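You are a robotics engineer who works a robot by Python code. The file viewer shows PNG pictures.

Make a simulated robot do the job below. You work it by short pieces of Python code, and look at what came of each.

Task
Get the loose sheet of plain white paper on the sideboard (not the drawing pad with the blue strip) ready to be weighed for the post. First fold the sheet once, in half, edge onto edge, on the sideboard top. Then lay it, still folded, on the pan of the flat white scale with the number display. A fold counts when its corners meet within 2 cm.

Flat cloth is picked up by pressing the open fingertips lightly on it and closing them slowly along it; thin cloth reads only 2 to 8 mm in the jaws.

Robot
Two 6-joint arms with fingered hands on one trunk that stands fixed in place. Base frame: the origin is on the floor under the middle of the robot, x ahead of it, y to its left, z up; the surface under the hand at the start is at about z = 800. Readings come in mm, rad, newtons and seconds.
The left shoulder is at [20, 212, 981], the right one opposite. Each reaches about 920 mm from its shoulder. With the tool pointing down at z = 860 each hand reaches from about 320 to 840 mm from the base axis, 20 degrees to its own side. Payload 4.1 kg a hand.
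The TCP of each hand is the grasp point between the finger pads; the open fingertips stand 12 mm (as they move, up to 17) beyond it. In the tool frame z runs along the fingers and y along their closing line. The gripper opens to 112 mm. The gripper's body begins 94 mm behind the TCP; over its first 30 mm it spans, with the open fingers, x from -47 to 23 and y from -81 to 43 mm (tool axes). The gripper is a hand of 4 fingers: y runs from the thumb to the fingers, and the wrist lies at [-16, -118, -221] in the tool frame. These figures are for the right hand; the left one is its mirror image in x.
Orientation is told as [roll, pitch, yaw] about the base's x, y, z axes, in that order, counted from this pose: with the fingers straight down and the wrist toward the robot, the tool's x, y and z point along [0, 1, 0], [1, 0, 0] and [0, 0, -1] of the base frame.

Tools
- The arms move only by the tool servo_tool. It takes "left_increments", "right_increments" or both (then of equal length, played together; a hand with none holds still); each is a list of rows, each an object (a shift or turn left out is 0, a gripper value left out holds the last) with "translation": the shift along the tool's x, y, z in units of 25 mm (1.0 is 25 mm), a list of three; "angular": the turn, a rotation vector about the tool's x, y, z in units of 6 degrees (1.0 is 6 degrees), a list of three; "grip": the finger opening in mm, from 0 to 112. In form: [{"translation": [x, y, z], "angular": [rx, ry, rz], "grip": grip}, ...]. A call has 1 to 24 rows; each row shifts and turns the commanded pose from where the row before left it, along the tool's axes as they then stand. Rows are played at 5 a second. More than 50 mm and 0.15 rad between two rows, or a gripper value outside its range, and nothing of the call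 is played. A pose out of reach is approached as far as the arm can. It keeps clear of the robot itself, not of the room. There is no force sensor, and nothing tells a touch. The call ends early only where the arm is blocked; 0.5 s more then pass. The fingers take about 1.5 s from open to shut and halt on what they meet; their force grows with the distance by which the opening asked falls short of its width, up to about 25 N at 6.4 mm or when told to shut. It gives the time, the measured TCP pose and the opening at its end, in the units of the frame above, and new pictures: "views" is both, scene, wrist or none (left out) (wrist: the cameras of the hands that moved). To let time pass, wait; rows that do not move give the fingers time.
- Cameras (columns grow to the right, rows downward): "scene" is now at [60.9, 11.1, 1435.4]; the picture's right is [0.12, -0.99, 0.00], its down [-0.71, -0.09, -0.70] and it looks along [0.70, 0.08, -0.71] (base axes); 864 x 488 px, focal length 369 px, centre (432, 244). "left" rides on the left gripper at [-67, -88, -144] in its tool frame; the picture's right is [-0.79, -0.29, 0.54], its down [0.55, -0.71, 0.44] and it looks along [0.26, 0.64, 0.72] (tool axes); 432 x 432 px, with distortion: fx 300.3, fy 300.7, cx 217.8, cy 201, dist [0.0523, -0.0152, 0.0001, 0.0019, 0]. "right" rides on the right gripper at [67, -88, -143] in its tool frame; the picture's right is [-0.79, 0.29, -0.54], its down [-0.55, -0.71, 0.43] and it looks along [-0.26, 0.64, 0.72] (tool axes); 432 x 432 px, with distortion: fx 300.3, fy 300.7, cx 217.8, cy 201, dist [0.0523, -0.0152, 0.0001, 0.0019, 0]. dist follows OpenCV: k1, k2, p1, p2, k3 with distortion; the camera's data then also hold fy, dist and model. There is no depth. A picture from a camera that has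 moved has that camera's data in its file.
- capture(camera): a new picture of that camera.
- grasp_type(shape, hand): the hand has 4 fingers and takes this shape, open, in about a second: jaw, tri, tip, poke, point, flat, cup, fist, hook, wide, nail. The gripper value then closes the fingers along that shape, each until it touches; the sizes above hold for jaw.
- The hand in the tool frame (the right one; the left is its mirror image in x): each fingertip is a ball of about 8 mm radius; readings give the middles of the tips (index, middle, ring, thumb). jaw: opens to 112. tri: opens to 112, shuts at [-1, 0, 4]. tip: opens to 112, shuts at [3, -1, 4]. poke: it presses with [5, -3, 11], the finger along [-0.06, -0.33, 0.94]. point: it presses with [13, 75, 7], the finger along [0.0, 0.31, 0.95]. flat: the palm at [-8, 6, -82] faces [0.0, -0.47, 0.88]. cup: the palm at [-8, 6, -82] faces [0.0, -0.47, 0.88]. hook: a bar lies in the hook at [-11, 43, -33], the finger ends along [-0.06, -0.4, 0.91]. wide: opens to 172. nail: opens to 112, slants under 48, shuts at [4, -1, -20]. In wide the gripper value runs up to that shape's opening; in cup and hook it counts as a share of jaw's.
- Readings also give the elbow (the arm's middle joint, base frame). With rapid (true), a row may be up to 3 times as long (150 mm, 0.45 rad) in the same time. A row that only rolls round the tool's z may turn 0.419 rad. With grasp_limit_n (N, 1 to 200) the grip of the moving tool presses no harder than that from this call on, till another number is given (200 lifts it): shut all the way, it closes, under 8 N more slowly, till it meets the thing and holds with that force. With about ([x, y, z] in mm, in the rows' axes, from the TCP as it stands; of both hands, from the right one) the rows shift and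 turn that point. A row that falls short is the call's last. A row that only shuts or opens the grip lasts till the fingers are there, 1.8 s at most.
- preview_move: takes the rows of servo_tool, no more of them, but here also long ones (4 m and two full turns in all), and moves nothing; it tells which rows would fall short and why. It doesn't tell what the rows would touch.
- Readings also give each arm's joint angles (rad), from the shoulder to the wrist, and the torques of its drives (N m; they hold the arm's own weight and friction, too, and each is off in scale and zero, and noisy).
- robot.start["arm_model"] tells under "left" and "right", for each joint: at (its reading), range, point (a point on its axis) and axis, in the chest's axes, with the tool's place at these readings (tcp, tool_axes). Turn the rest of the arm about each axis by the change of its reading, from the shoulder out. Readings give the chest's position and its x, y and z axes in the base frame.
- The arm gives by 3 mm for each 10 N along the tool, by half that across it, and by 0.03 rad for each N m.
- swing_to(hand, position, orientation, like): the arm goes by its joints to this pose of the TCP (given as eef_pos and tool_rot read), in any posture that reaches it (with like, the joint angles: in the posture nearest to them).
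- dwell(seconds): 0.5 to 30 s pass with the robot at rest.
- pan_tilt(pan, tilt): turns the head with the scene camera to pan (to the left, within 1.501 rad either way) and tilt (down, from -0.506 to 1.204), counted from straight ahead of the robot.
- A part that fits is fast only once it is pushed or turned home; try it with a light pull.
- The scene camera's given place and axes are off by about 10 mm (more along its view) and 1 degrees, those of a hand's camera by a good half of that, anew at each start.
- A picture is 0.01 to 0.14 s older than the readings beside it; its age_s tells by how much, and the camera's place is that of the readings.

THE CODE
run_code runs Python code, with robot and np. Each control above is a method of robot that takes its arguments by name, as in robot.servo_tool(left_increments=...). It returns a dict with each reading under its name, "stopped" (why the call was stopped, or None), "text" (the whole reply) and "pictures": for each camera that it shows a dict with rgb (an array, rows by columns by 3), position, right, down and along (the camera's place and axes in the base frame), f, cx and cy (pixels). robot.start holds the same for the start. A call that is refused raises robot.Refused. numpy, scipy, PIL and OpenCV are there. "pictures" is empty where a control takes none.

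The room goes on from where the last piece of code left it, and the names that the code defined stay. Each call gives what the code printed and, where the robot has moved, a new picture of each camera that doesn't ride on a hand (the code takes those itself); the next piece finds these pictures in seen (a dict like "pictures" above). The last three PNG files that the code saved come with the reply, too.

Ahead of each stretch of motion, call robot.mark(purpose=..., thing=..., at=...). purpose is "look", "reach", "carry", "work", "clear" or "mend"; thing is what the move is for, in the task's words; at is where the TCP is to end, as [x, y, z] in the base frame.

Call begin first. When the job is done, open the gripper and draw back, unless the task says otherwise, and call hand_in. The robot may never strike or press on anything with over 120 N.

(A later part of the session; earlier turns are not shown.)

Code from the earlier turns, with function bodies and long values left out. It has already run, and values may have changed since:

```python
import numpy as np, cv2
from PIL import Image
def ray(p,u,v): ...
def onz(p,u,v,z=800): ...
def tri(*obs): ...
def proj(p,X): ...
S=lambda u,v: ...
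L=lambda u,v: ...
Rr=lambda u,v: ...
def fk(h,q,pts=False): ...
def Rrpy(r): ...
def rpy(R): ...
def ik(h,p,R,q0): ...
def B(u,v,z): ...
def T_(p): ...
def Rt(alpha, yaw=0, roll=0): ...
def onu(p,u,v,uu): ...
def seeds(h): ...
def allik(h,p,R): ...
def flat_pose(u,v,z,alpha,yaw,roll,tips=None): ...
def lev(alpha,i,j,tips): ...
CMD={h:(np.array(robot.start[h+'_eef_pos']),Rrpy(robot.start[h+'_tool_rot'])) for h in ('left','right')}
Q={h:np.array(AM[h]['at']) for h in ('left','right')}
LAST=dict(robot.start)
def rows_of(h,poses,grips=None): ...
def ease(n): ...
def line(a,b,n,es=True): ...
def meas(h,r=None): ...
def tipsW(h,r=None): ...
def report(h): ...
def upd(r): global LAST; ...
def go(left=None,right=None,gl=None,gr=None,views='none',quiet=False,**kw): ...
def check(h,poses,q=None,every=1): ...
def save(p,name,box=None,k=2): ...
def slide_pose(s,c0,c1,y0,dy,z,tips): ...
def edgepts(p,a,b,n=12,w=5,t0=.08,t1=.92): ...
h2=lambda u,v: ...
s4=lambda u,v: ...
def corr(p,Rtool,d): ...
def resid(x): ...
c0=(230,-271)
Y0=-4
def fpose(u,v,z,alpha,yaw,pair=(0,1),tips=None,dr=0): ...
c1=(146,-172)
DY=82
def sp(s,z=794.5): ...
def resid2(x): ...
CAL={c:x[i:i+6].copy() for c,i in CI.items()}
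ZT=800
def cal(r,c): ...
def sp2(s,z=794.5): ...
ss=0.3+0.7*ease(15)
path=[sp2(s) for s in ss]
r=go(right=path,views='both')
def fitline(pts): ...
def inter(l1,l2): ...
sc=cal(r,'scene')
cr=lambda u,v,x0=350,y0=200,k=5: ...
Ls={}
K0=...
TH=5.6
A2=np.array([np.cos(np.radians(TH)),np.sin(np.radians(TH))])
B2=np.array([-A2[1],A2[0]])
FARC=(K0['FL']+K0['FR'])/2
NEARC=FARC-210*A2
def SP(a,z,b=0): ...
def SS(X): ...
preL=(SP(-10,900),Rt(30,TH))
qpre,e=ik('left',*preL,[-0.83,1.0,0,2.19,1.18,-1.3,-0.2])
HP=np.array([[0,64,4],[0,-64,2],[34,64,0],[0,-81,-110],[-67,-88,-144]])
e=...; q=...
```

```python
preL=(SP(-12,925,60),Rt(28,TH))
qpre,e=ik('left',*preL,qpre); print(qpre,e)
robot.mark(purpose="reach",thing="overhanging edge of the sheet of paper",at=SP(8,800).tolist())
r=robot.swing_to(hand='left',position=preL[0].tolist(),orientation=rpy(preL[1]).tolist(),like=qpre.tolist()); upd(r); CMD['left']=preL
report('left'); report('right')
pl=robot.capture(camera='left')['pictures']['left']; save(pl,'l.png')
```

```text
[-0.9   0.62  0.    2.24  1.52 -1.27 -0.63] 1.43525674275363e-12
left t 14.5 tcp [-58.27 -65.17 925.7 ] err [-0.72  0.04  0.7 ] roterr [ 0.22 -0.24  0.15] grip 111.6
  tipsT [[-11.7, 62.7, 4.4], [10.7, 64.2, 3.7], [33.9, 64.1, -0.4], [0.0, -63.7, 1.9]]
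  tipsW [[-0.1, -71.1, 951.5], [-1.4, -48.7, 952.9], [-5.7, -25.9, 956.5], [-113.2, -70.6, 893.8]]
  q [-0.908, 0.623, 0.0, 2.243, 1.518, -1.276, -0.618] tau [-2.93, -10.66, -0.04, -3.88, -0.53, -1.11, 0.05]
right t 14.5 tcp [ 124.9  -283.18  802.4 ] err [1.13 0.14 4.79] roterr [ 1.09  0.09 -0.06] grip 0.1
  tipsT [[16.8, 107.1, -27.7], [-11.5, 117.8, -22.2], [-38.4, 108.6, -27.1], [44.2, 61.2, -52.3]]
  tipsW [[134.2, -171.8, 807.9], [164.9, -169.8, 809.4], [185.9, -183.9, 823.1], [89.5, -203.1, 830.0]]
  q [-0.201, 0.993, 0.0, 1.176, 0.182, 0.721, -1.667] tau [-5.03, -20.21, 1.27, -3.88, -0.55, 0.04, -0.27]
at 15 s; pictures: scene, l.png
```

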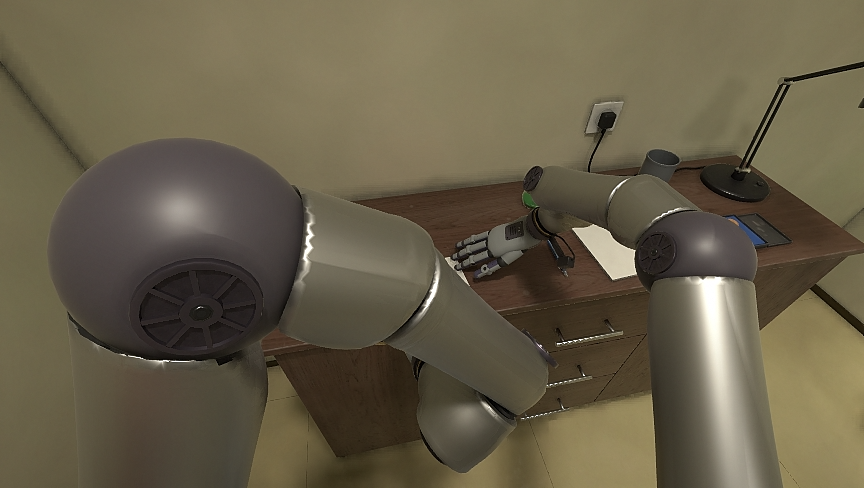

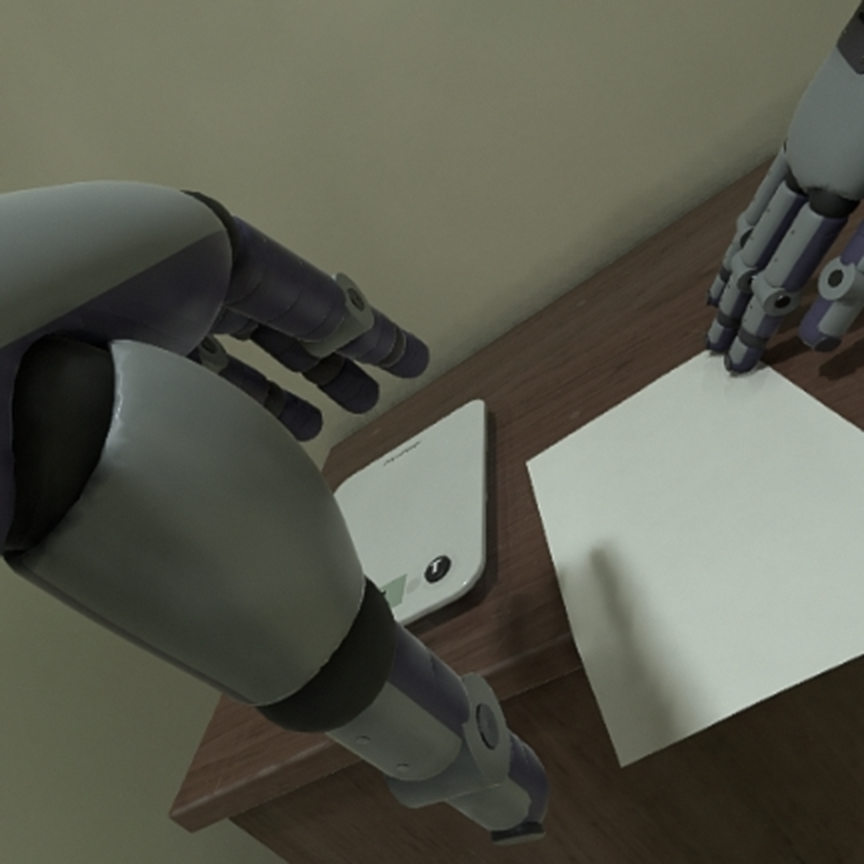

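```python
lc=corr(pl,meas('left')[1],CAL['left'])
def pp(c,X): return (proj(c,X)+.5)*2-.5
print('FL',pp(lc,B(*K0['FL'],800.5)),(527,464)); print('btn',pp(lc,B(68.5,24.6,821)),(437,569)); print('tNL',pp(lc,B(3.7,233.8,800)),(170,812))
print('Ridx',pp(lc,B(134.2,-171.8,807.9)),(741,358),'Rmid',pp(lc,B(164.9,-169.8,809.4)),(718,340),'thumb',pp(lc,B(89.5,-203.1,830)),(818,332))
X,e=tri((sc,*proj(sc,B(*K0['NL'],800.5))),(lc,*h2(621,767))); print('NL',T_(X),SS(X),e)
X,e=tri((sc,*proj(sc,B(*K0['FL'],800.5))),(lc,*h2(527,464))); print('FL',T_(X),SS(X),e)
for z in (790,795,800): print(z,SS(onz(lc,*h2(621,767),z)),SS(onz(lc,*h2(862,655),z)),SS(onz(sc,*proj(sc,B(*K0['NL'],800.5)),z)))
print('table edge',T_(onz(lc,*h2(575,648),800)),T_(onz(lc,*h2(500,676),800)))
```

```text
FL [526.06 459.24] (527, 464)
btn [434.35 567.84] (437, 569)
tNL [171.67 810.86] (170, 812)
Ridx [737.59 358.15] (741, 358) Rmid [715.42 337.28] (718, 340) thumb [817.35 325.8 ] (818, 332)
NL [-44.68 -50.45 784.59] [  2.25  73.43 784.59] [1.0, 1.0]
FL [163.29 -28.1  796.86] [211.41  75.38 796.86] [1.4, 1.4]
790 [ -2.71  71.56 790.  ] [  0.1  -19.89 790.  ] [  0.48  73.69 790.  ]
795 [ -6.22  69.71 795.  ] [ -3.48 -19.6  795.  ] [ -2.15  74.25 795.  ]
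800 [ -9.73  67.85 800.  ] [ -7.06 -19.3  800.  ] [ -4.78  74.82 800.  ]
table edge [ -1.59 -46.05 800.  ] [ -0.12  -6.13 800.  ]
at 15 s; pictures: none, as the robot has not moved
```

```python
from scipy.interpolate import PchipInterpolator, CubicSpline
def by_thumb(a,z,al,g,b=0):
    R=Rt(al,TH); return SP(a,z,b)-R@np.array([0,-(g/2+8),5.]),R
def spline(keys,n,es=True,w=None):
    keys=np.array(keys,float)
    if w is None: w=np.linspace(0,1,len(keys))
    f=PchipInterpolator(w,keys); return f(ease(n) if es else np.arange(1,n+1)/n)
th0=SS(CMD['left'][0]+CMD['left'][1]@np.array([0,-64,5.])); print(th0)
B0=-2
keys=[[th0[0],th0[2],28,112,th0[1]],[-52,830,40,80,22],[-32,782,48,56,2],[-10,769,50,54,B0],[13,769,50,54,B0]]
ks=spline(keys,14,w=[0,.33,.65,.83,1])
path=[by_thumb(*k) for k in ks]; gl=[k[3] for k in ks]
check('left',path,every=3)
pv=robot.preview_move(left_increments=rows_of('left',path,gl)); print(pv['text'])
if 'every row' in pv['text']:
    robot.mark(purpose="reach",thing="overhanging edge of the sheet of paper",at=path[-1][0].tolist())
    r=go(left=path,gl=gl,views='both'); save(r['pictures']['left'],'l.png'); print([SS(B(*t)) for t in tipsW('left')])
```

```text
[-66.16  60.   890.54]
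0 [-59. -71. 917.] [-0.92  0.67  0.    2.24  1.5  -1.3  -0.56] 0.0
3 [-61. -96. 880.] [-0.97  0.91  0.    2.2   1.45 -1.45 -0.35] 0.0
6 [ -58. -116.  834.] [-0.97  1.17  0.    2.11  1.41 -1.6  -0.18] 0.0
9 [ -40. -125.  802.] [-0.92  1.32  0.    2.01  1.35 -1.7  -0.13] 0.0
12 [ -14. -123.  799.] [-0.85  1.32  0.    1.99  1.27 -1.71 -0.16] 0.0
13 [  -8. -123.  799.] [-0.83  1.31  0.    1.99  1.26 -1.71 -0.17] 0.0
every row is in reach
left fingertips at the last pose, as now bent (base frame): [[514.0, 32.0, 845.0], [505.0, 53.0, 845.0], [493.0, 73.0, 848.0], [433.0, 9.0, 749.0]]
left t 17.8 tcp [  -9.62 -123.37  799.  ] err [-1.57 -0.73 -0.03] roterr [-0.1   0.12  0.16] grip 54.1
  tipsT [[-8.8, 34.9, 3.7], [11.1, 35.2, 3.3], [32.1, 35.7, 1.1], [0.3, -36.3, 3.1]]
  tipsW [[16.5, -129.6, 823.3], [14.4, -109.8, 823.8], [10.9, -89.0, 825.6], [-30.6, -125.2, 769.3]]
  q [-0.833, 1.314, 0.0, 1.983, 1.262, -1.709, -0.169] tau [-4.31, -16.4, 0.06, -1.45, -0.13, -1.54, 0.07]
[array([ 55.39, -11.28, 823.29]), array([ 55.22,   8.62, 823.77]), array([ 53.8 ,  29.62, 825.56]), array([  8.99,  -2.35, 769.26])]
at 18 s; pictures: scene, l.png
```

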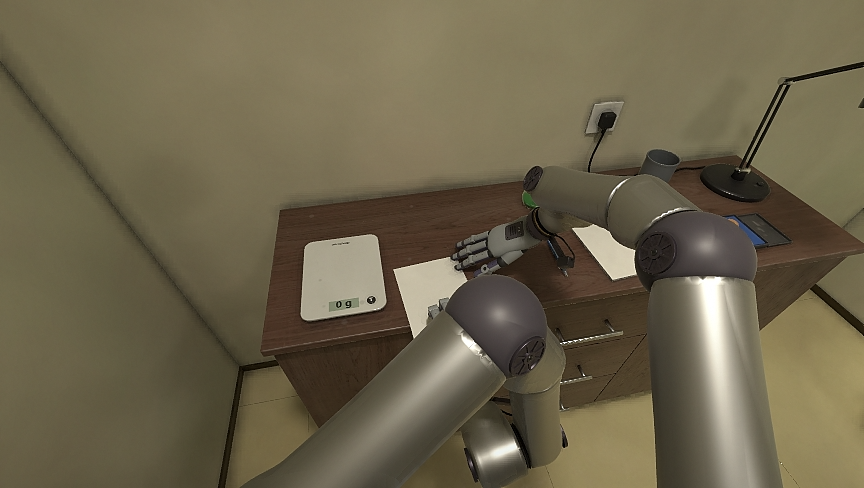

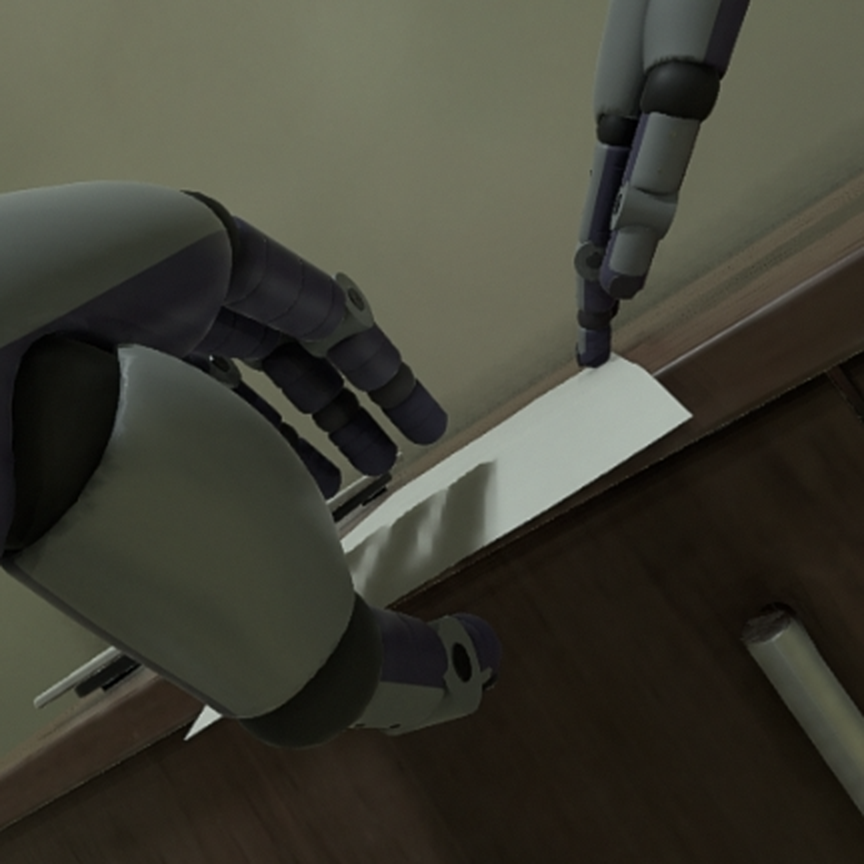

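```python
def by_thumb(a,z,al,g,b=0):
    R=Rt(al,TH); return SP(a,z,b)-R@np.array([0,-(g/2+9),3.]),R
ks=[(13,777,50,49),(14,789,50,40),(14,799,50,29),(14,805,50,18),(14,808,50,9),(14,808,50,0),(14,808,50,0),(14,808,50,0)]
path=[by_thumb(*k,b=B0) for k in ks]; gl=[k[3] for k in ks]
robot.mark(purpose="reach",thing="overhanging edge of the sheet of paper",at=path[-1][0].tolist())
r=go(left=path,gl=gl,views='both',grasp_limit_n=8); save(r['pictures']['left'],'l.png'); print([SS(B(*t)) for t in tipsW('left')])
pr=robot.capture(camera='right')['pictures']['right']; save(pr,'r.png')
```

```text
left t 19.9 tcp [ -21.95 -124.06  817.6 ] err [ 0.21 -0.03  0.78] roterr [-0.19  0.15  0.19] grip 0.0
  tipsT [[-6.3, 6.2, 4.9], [11.1, 4.8, 3.9], [28.3, 3.0, 0.5], [0.2, -8.6, 4.0]]
  tipsW [[-13.6, -129.5, 819.2], [-17.0, -112.4, 818.7], [-22.5, -95.7, 819.5], [-24.5, -124.1, 808.4]]
  q [-0.88, 1.272, 0.0, 2.012, 1.307, -1.698, -0.18] tau [-4.23, -16.41, 0.01, -1.25, -0.09, -1.48, 0.08]
[array([ 25.46,  -8.32, 819.18]), array([ 23.73,   9.08, 818.73]), array([ 19.92,  26.27, 819.51]), array([ 15.19,  -1.87, 808.45])]
at 20 s; pictures: scene, l.png, r.png
```

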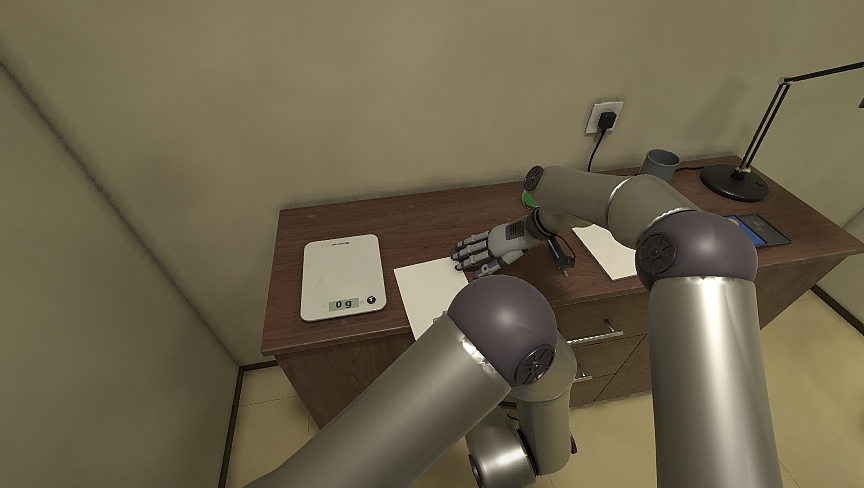

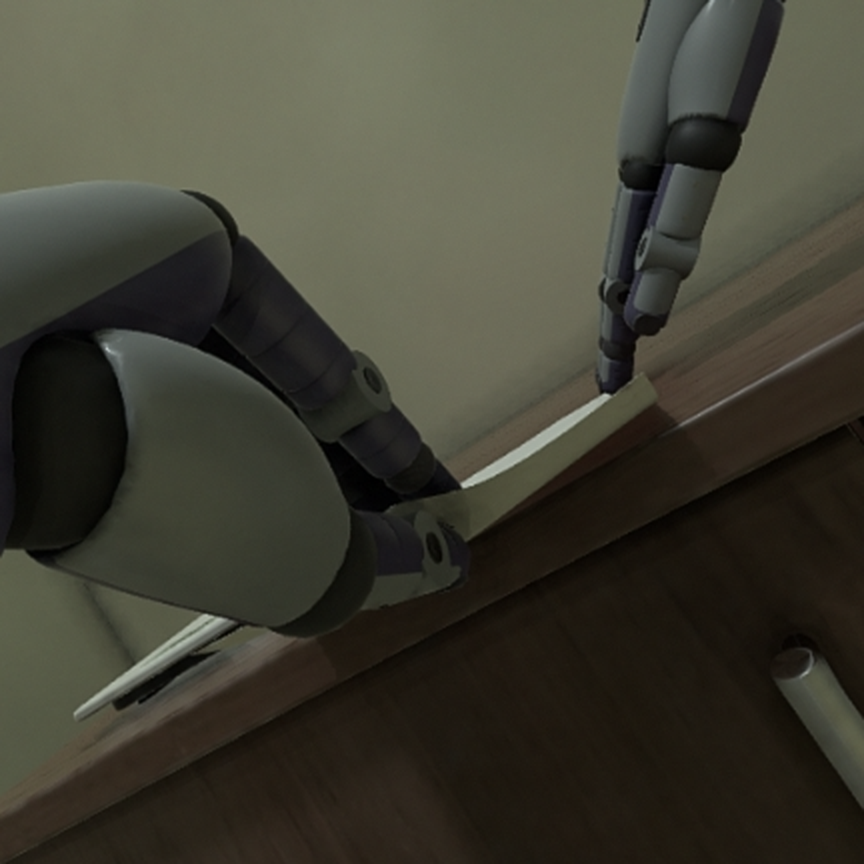

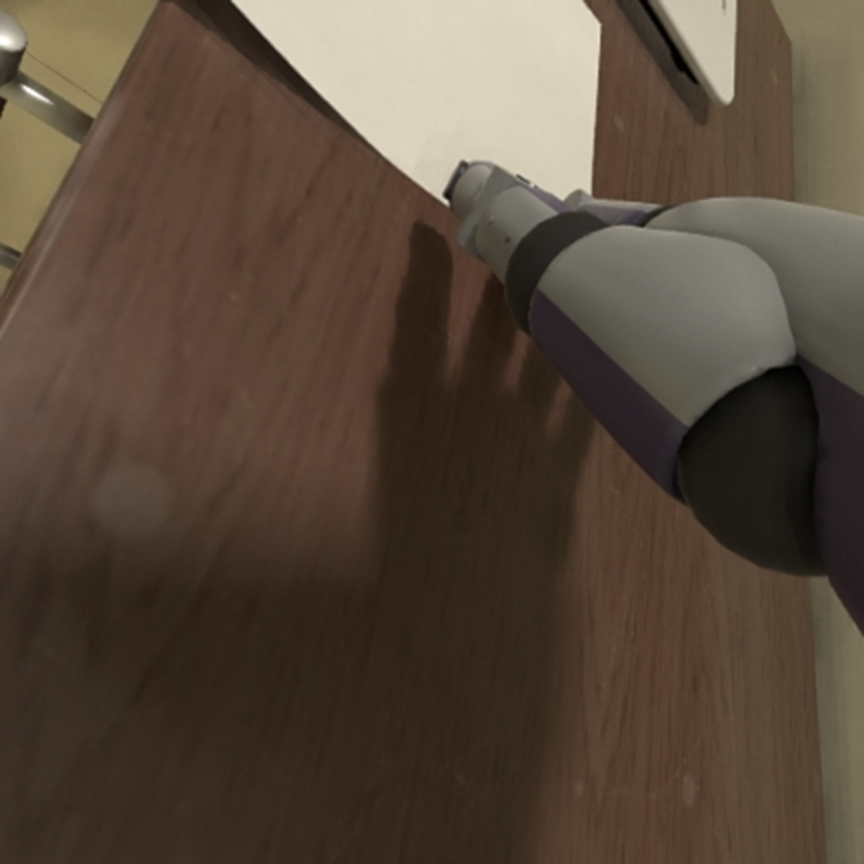

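```python
save(r['pictures']['left'],'l.png',(160,160,350,300),7)
from scipy.optimize import minimize
from PIL import ImageDraw
def elastica(a,z,al,L=192,th0=None,Lg=52,N=32):
    # from far edge (210,0) going back; angles th measured so that direction=(-cos th, sin th)
    ds=L/N; te=np.radians(90-al)
    def xy(th): return 210+np.r_[0,np.cumsum(-np.cos(th)*ds)],np.r_[0,np.cumsum(np.sin(th)*ds)]
    def f(th):
        X,Zz=xy(th); d=np.diff(np.r_[0,th,te]); w=np.ones(N+1); w[-1]=2
        return 1e3*(.5*(w*d*d).sum()/ds+Zz.sum()*ds/Lg**3)
    cons=[{'type':'eq','fun':lambda th:np.array([xy(th)[0][-1]-a,xy(th)[1][-1]-z])},{'type':'ineq','fun':lambda th:xy(th)[1][1:]}]
    s=minimize(f,th0 if th0 is not None else np.linspace(0,.3,N),constraints=cons,method='SLSQP',options=dict(maxiter=400))
    X,Zz=xy(s.x); return s.x,X,Zz,np.diff(np.r_[0,s.x,te])/ds,s.fun
im=Image.new('RGB',(1300,700),'white'); dr=ImageDraw.Draw(im); th=None
for a,z,al in [(21,15,50),(32,42,36),(55,72,18),(90,88,-3),(125,86,-20),(155,70,-32),(175,48,-37),(184,28,-38),(187,13,-38)]:
    th,X,Zz,k,en=elastica(a,z,al,th0=th)
    e2=elastica(a+1,z,al,th0=th)[4]; e3=elastica(a,z+1,al,th0=th)[4]
    print(a,z,al,'min r',round(1/np.abs(k[:-1]).max(),1),'r at pinch',round(.5/k[-1],1),'apex a',X.min().round(),'max z',Zz.max().round(),'F(x,z) N',np.array([e2-en,e3-en])*1e-3*0.11)
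    dr.line([(50+5*x_,650-5*z_) for x_,z_ in zip(X,Zz)],fill=(int(a),0,255-int(a)),width=2)
dr.line([(0,650),(1300,650)],fill='black'); im.save('e.png')
```

```text
21 15 50 min r 49.0 r at pinch 40.7 apex a 21.0 max z 15.0 F(x,z) N [0. 0.]
32 42 36 min r 86.3 r at pinch 146.6 apex a 32.0 max z 42.0 F(x,z) N [0. 0.]
55 72 18 min r 65.9 r at pinch 2318.3 apex a 55.0 max z 72.0 F(x,z) N [0. 0.]
90 88 -3 min r 40.3 r at pinch -115.5 apex a 86.0 max z 88.0 F(x,z) N [0. 0.]
125 86 -20 min r 27.4 r at pinch -50.0 apex a 98.0 max z 86.0 F(x,z) N [ 0. -0.]
155 70 -32 min r 20.1 r at pinch -29.1 apex a 103.0 max z 70.0 F(x,z) N [ 0. -0.]
175 48 -37 min r 16.1 r at pinch -20.2 apex a 108.0 max z 48.0 F(x,z) N [ 0. -0.]
184 28 -38 min r 13.8 r at pinch -16.2 apex a 111.0 max z 32.0 F(x,z) N [-0. -0.]
187 13 -38 min r 12.6 r at pinch -14.3 apex a 114.0 max z 29.0 F(x,z) N [-0. -0.]
at 20 s; pictures: l.png, e.png
```

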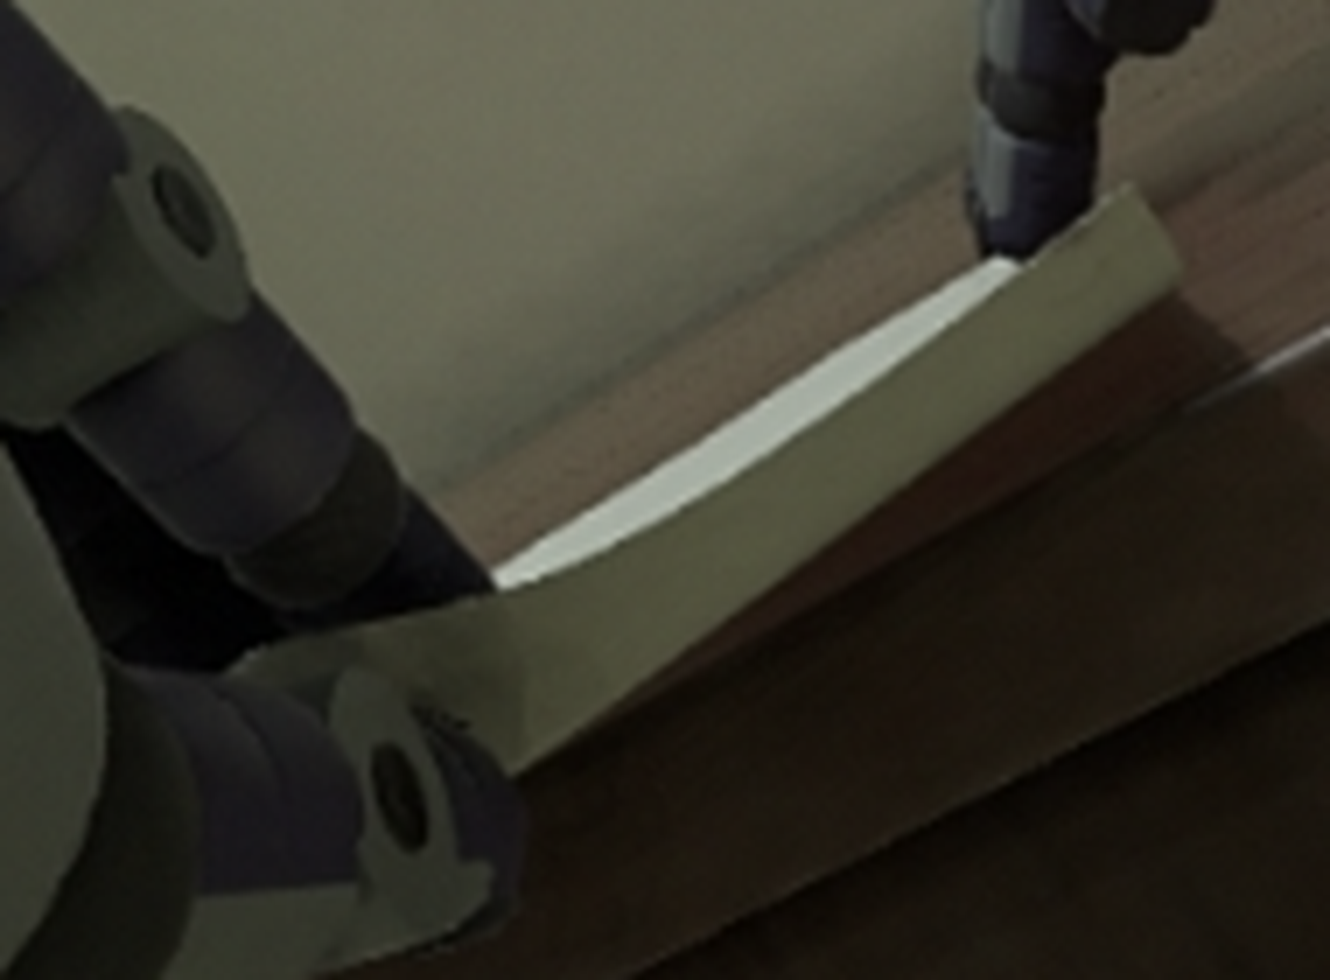

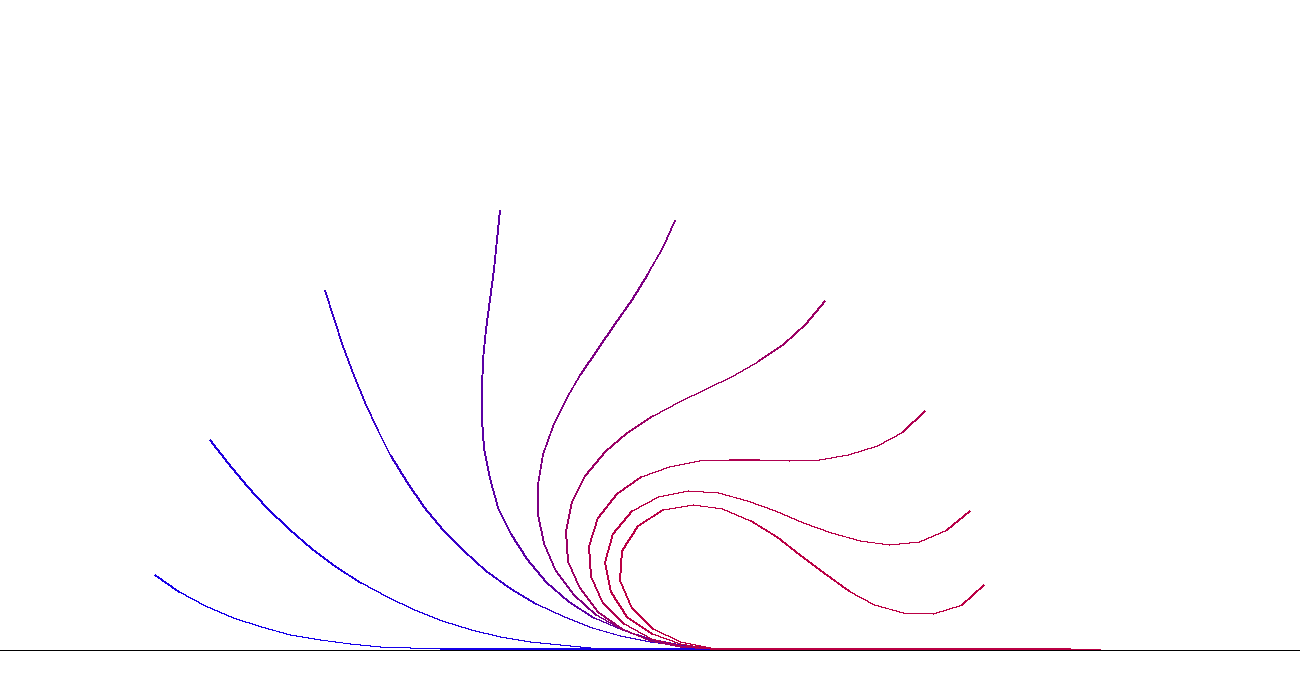

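```python
def by_pinch(a,z,al,b=None,yaw=None):
    R=Rt(al,TH if yaw is None else yaw); return SP(a,ZT+z,B0 if b is None else b)-R@np.array([0,-1,4.]),R
cur=SS(CMD['left'][0]+CMD['left'][1]@np.array([0,-1,4.])); print(cur)
keys=[(cur[0],cur[2]-ZT,50),(32,42,37),(55,71,19),(90,87,-3),(125,85,-20),(152,71,-31)]
ks=spline(keys,18,w=[0,.17,.39,.62,.83,1])
path=[by_pinch(*k) for k in ks]
check('left',path,every=4)
pR=[(CMD['right'][0]-np.array([0,0,1.5])*min(1,(i+1)/3),CMD['right'][1]) for i in range(len(path))]
pv=robot.preview_move(left_increments=rows_of('left',path),right_increments=rows_of('right',pR)); print(pv['text'])
if 'every row' in pv['text']:
    robot.mark(purpose="work",thing="sheet of paper: fold the near edge over onto the far edge",at=by_pinch(187,13,-38)[0].tolist())
    r=go(left=path,right=pR,views='both'); save(r['pictures']['left'],'l.png'); save(r['pictures']['right'],'r.png'); save(r['pictures']['scene'],'s.png',(350,180,600,360),5)
```

```text
[ 19.91  -2.   813.49]
0 [ -20. -124.  823.] [-0.88  1.22  0.    2.03  1.31 -1.65 -0.21] 0.0
4 [  -3. -122.  855.] [-0.81  0.93  0.    2.03  1.36 -1.32 -0.51] 0.0
8 [  31. -119.  885.] [-0.59  0.69  0.    1.79  1.74 -0.92 -1.2 ] 0.0
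12 [  76. -114.  890.] [-0.32  0.74  0.    1.41  2.4  -0.93 -2.03] 0.0
16 [ 110. -111.  878.] [-0.19  0.9   0.    1.07  2.68 -1.15 -2.37] 0.0
17 [ 115. -111.  874.] [-0.18  0.94  0.    1.01  2.71 -1.2  -2.4 ] 0.0
every row is in reach
left fingertips at the last pose, as now bent (base frame): [[586.0, 70.0, 867.0], [578.0, 85.0, 867.0], [572.0, 101.0, 873.0], [573.0, 71.0, 874.0]]
right fingertips at the last pose, as now bent (base frame): [[619.0, 22.0, 801.0], [648.0, 34.0, 802.0], [673.0, 28.0, 816.0], [587.0, -20.0, 823.0]]
left t 24.2 tcp [ 113.56 -109.87  874.6 ] err [-1.06  0.75  0.69] roterr [-0.22 -0.23  0.04] grip 0.0
  tipsT [[-6.3, 6.2, 4.9], [10.9, 4.3, 4.9], [27.4, 0.2, 0.3], [0.8, -7.7, 5.3]]
  tipsW [[117.0, -115.9, 867.2], [113.7, -98.9, 868.1], [110.9, -82.6, 874.1], [104.2, -110.0, 874.0]]
  q [-0.176, 0.937, 0.0, 1.021, 2.709, -1.185, -2.402] tau [-7.65, -18.79, 0.05, -6.32, 0.74, 0.11, 0.02]
right t 24.2 tcp [ 126.19 -282.45  798.7 ] err [2.42 0.87 2.59] roterr [1.65 0.33 0.19] grip 0.1
  tipsT [[16.5, 107.7, -28.1], [-11.5, 117.8, -22.2], [-38.4, 108.6, -27.1], [44.2, 61.2, -52.3]]
  tipsW [[135.4, -170.5, 805.8], [165.7, -169.0, 806.8], [186.8, -183.2, 820.4], [90.5, -202.8, 827.2]]
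  q [-0.195, 0.998, 0.0, 1.166, 0.197, 0.73, -1.682] tau [-5.71, -17.5, 1.72, -3.71, -0.38, 0.01, -0.13]
at 24 s; pictures: scene, l.png, r.png, s.png
```

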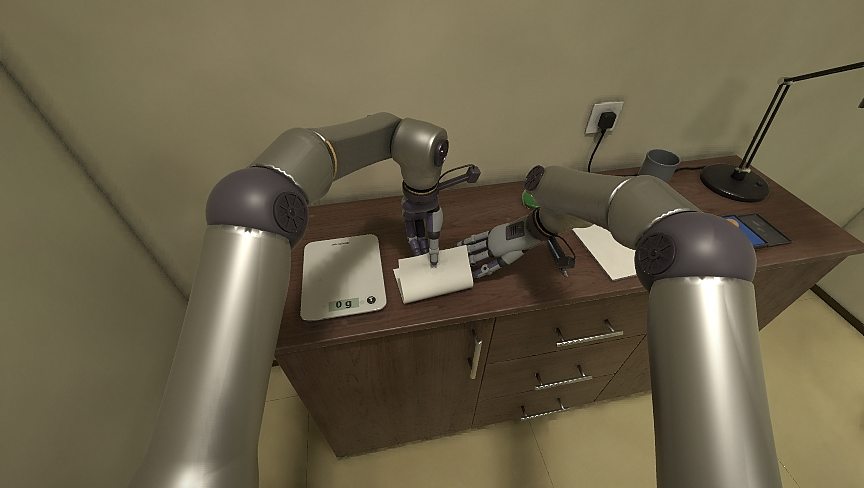

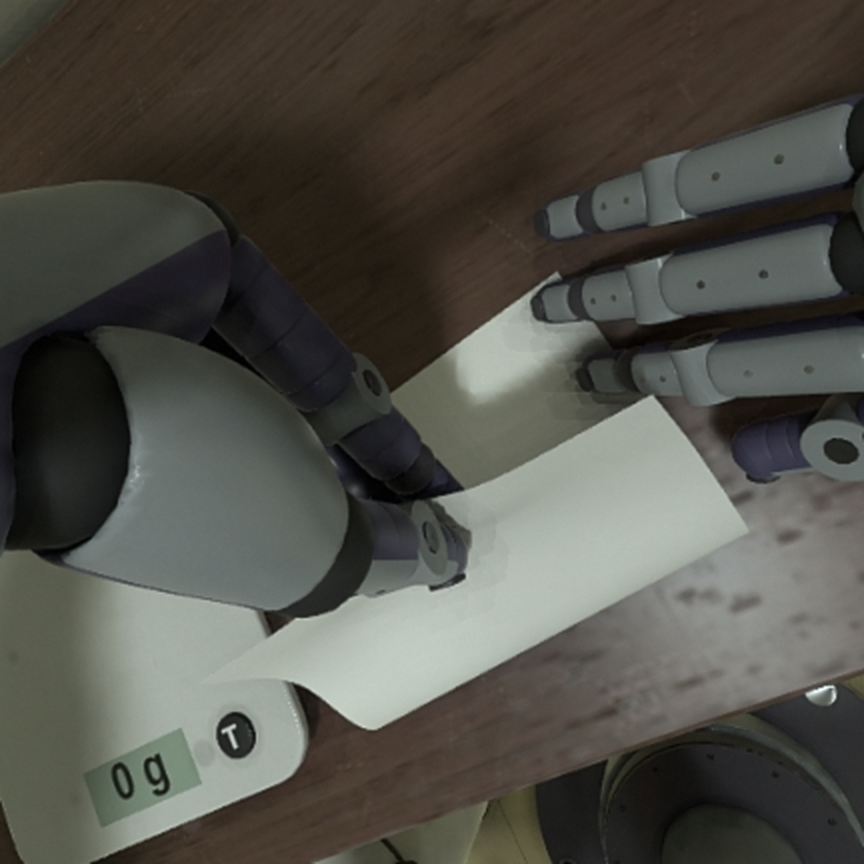

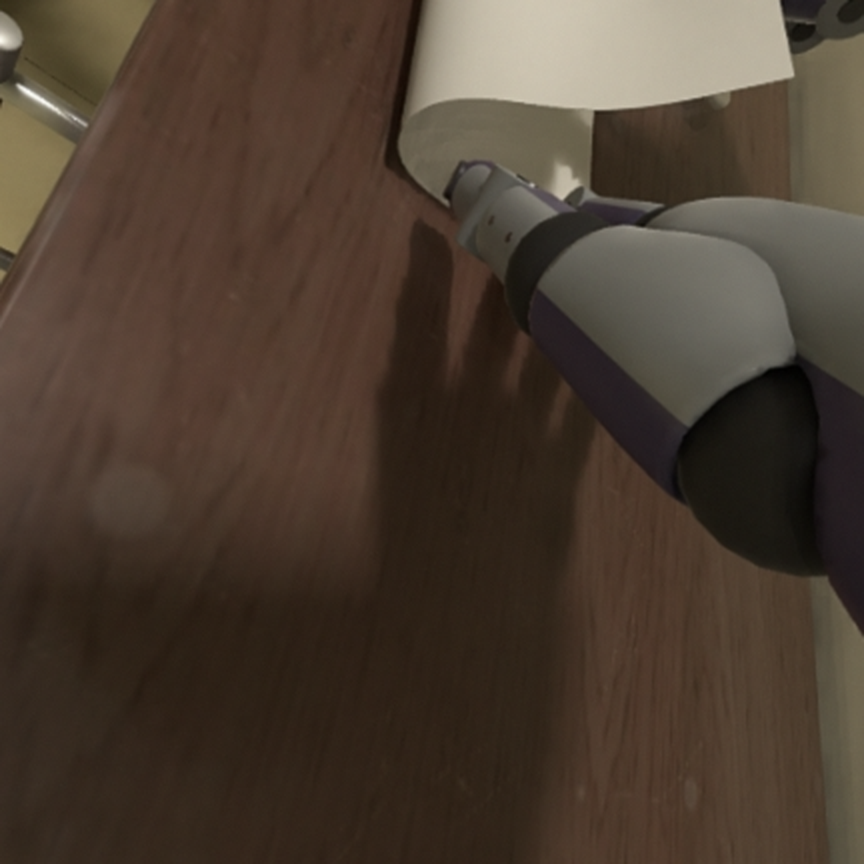

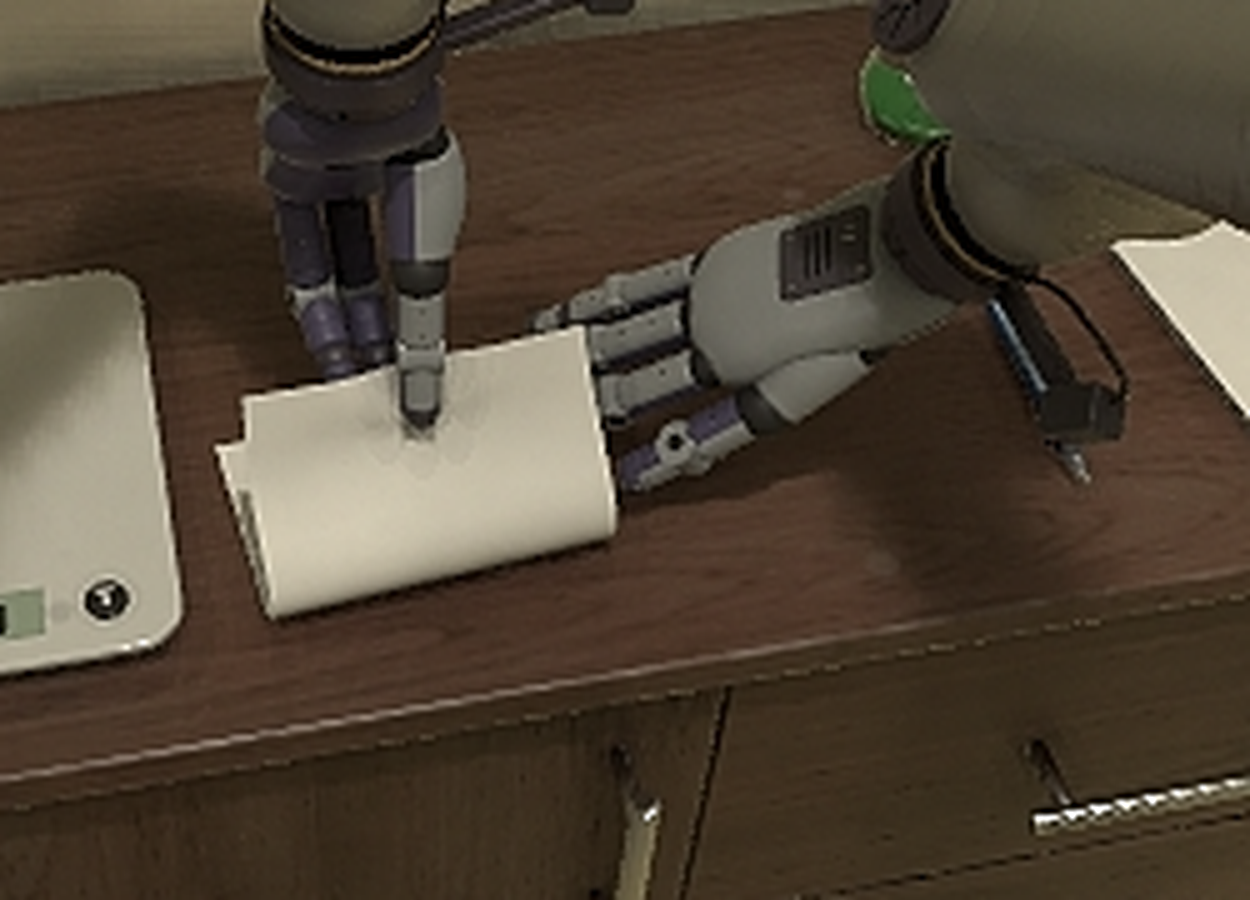

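```python
sc=cal(r,'scene'); lc=cal(r,'left'); rc=cal(r,'right'); cr=lambda u,v,x0=350,y0=180,k=5:(x0+(u+.5)/k-.5,y0+(v+.5)/k-.5)
XR,e=tri((sc,*cr(585,324)),(lc,*h2(654,395)),(rc,*h2(794,76))); print('flap R',SS(XR),e)
XL,e=tri((sc,*cr(242,398)),(lc,*h2(203,683))); print('flap L',SS(XL),e, np.linalg.norm(XR-XL))
print('tail L',SS(onz(sc,*cr(215,447),800.5)),'tail R',SS(onz(lc,*h2(557,271),800.5)),'far edge',SS(onz(lc,*h2(392,394),800.5)))
pl_,Rl_=meas('left')
print('tool frame R',Rl_.T@(XR-pl_),'L',Rl_.T@(XL-pl_))
print('tips',[SS(B(*t)) for t in tipsW('left')],[SS(B(*t)) for t in tipsW('right')])
print('Ridx',pp(lc,B(*tipsW('right')[0])),'Rmid',pp(lc,B(*tipsW('right')[1])),'Rring',pp(lc,B(*tipsW('right')[2])))
# edge near the thumb: scene ray against left ray along the edge
for uv in [(447,354),(395,364)]:
    best=min(((tri((sc,*cr(*uv)),(lc,*h2(*q)))) for q in [(470,488),(460,492),(450,494),(440,496),(430,497),(420,499),(400,503),(390,505),(480,485),(490,481)]),key=lambda t:t[1][0]); print(SS(best[0]),Rl_.T@(best[0]-pl_),best[1])
save(r['pictures']['left'],'l.png',(160,160,350,300),7)
```

```text
flap R [151.94 -73.39 891.98] [0.2, 0.5, 0.5]
flap L [149.8   70.24 891.76] [0.7, 0.7] 143.64429223658962
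tail L [207.53  75.8  800.5 ] tail R [210.89 -73.09 800.5 ] far edge [208.8    9.23 800.5 ]
tool frame R [-72.32 -10.49 -13.55] L [ 71.31 -12.51 -12.95]
tips [array([156.75,  -7.49, 867.24]), array([155.11,   9.72, 868.13]), array([153.94,  26.25, 874.1 ]), array([144.61,  -0.36, 874.  ])] [array([169.73, -63.65, 805.81]), array([200.02, -65.05, 806.84]), array([219.65, -81.23, 820.44]), array([121.9 , -91.38, 827.23])]
Ridx [595.11 373.55] Rmid [552.41 303.75] Rring [556.06 224.09]
[157.93 -16.   884.79] [-14.91  -1.77 -10.72] [0.1, 0.1]
[164.76   2.69 876.04] [ 3.83  8.54 -6.8 ] [1.5, 1.5]
at 24 s; pictures: l.png
```

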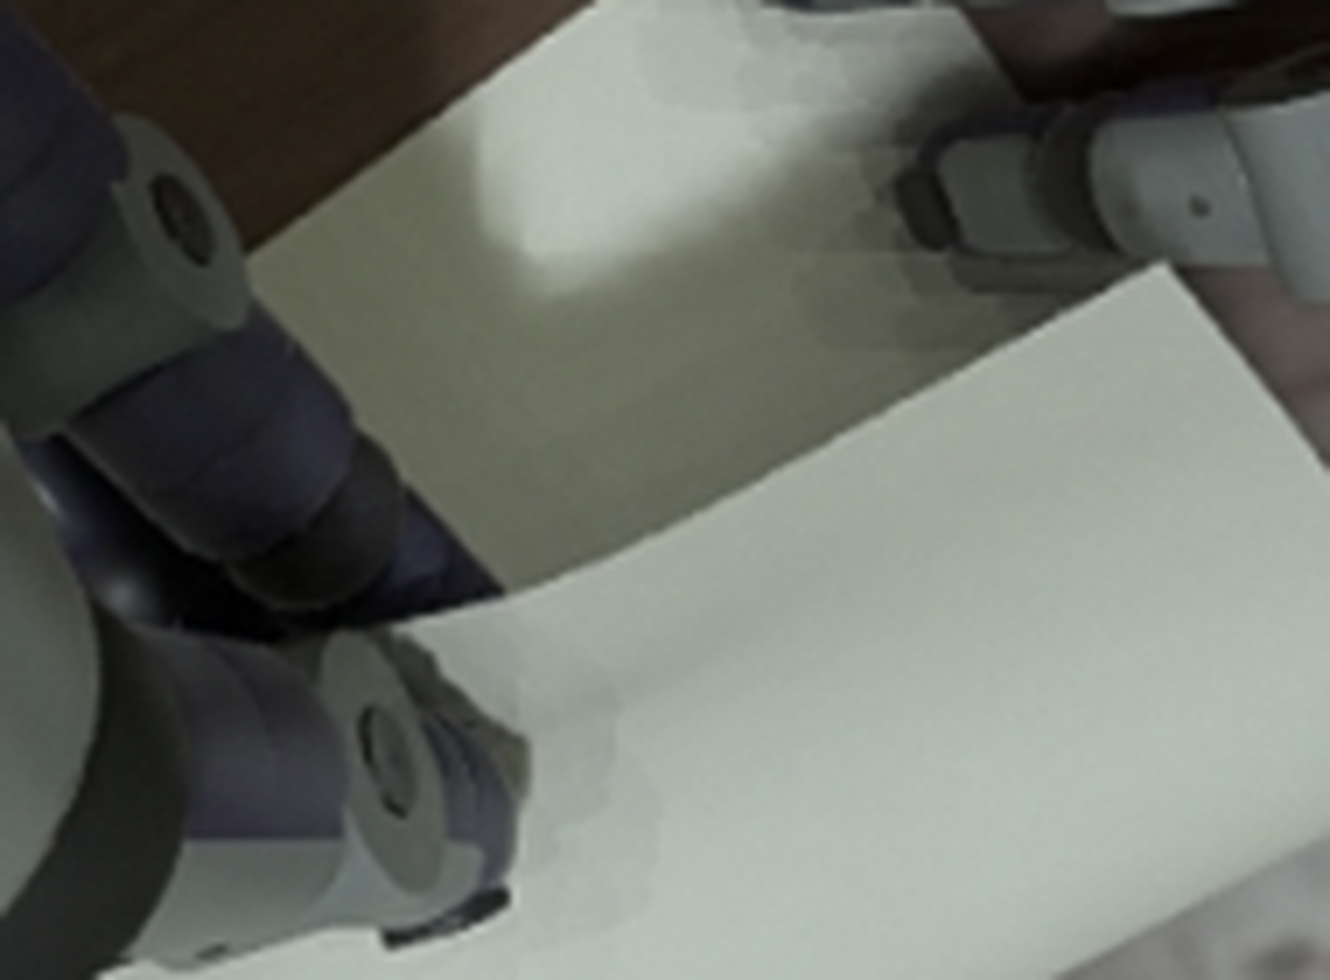

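```python
keys=[(152,71,-31,-2,TH),(173,51,-36,-0.5,TH+.4),(185,30,-38,0.5,TH+.7),(188.5,16,-38,0.5,TH+.7)]
ks=spline(keys,9,w=[0,.42,.78,1])
path=[by_pinch(*k) for k in ks]
check('left',path,every=4)
robot.mark(purpose="work",thing="sheet of paper: fold the near edge over onto the far edge",at=by_pinch(188.5,11,-38)[0].tolist())
r=go(left=path,views='both'); save(r['pictures']['left'],'l.png'); save(robot.capture(camera='right')['pictures']['right'],'r.png'); save(r['pictures']['scene'],'s.png',(350,180,600,360),5)
print('tips',[SS(B(*t)) for t in tipsW('left')])
```

```text
0 [ 119. -110.  871.] [-0.17  0.96  0.    0.97  2.72 -1.22 -2.43] 0.0
4 [ 141. -106.  845.] [-0.11  1.11  0.    0.72  2.79 -1.37 -2.53] 0.0
8 [ 151. -104.  819.] [-0.08  1.18  0.    0.64  2.79 -1.38 -2.55] 0.0
left t 26.5 tcp [ 152.19 -105.41  818.5 ] err [ 1.16 -0.91 -0.04] roterr [ 0.02 -0.38 -0.16] grip 0.0
  tipsT [[-6.3, 6.2, 4.9], [10.9, 4.3, 4.9], [27.4, 0.2, 0.3], [0.8, -7.7, 5.3]]
  tipsW [[154.8, -111.5, 810.8], [151.4, -94.5, 812.0], [149.2, -78.2, 818.1], [142.8, -105.6, 819.0]]
  q [-0.082, 1.182, 0.0, 0.649, 2.793, -1.363, -2.552] tau [-8.08, -21.48, -0.07, -5.75, 0.94, 0.09, 0.03]
tips [array([194.79,  -6.78, 810.85]), array([193.12,  10.4 , 811.97]), array([192.53,  26.91, 818.08]), array([183.47,   0.23, 819.  ])]
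at 27 s; pictures: scene, l.png, r.png, s.png
```

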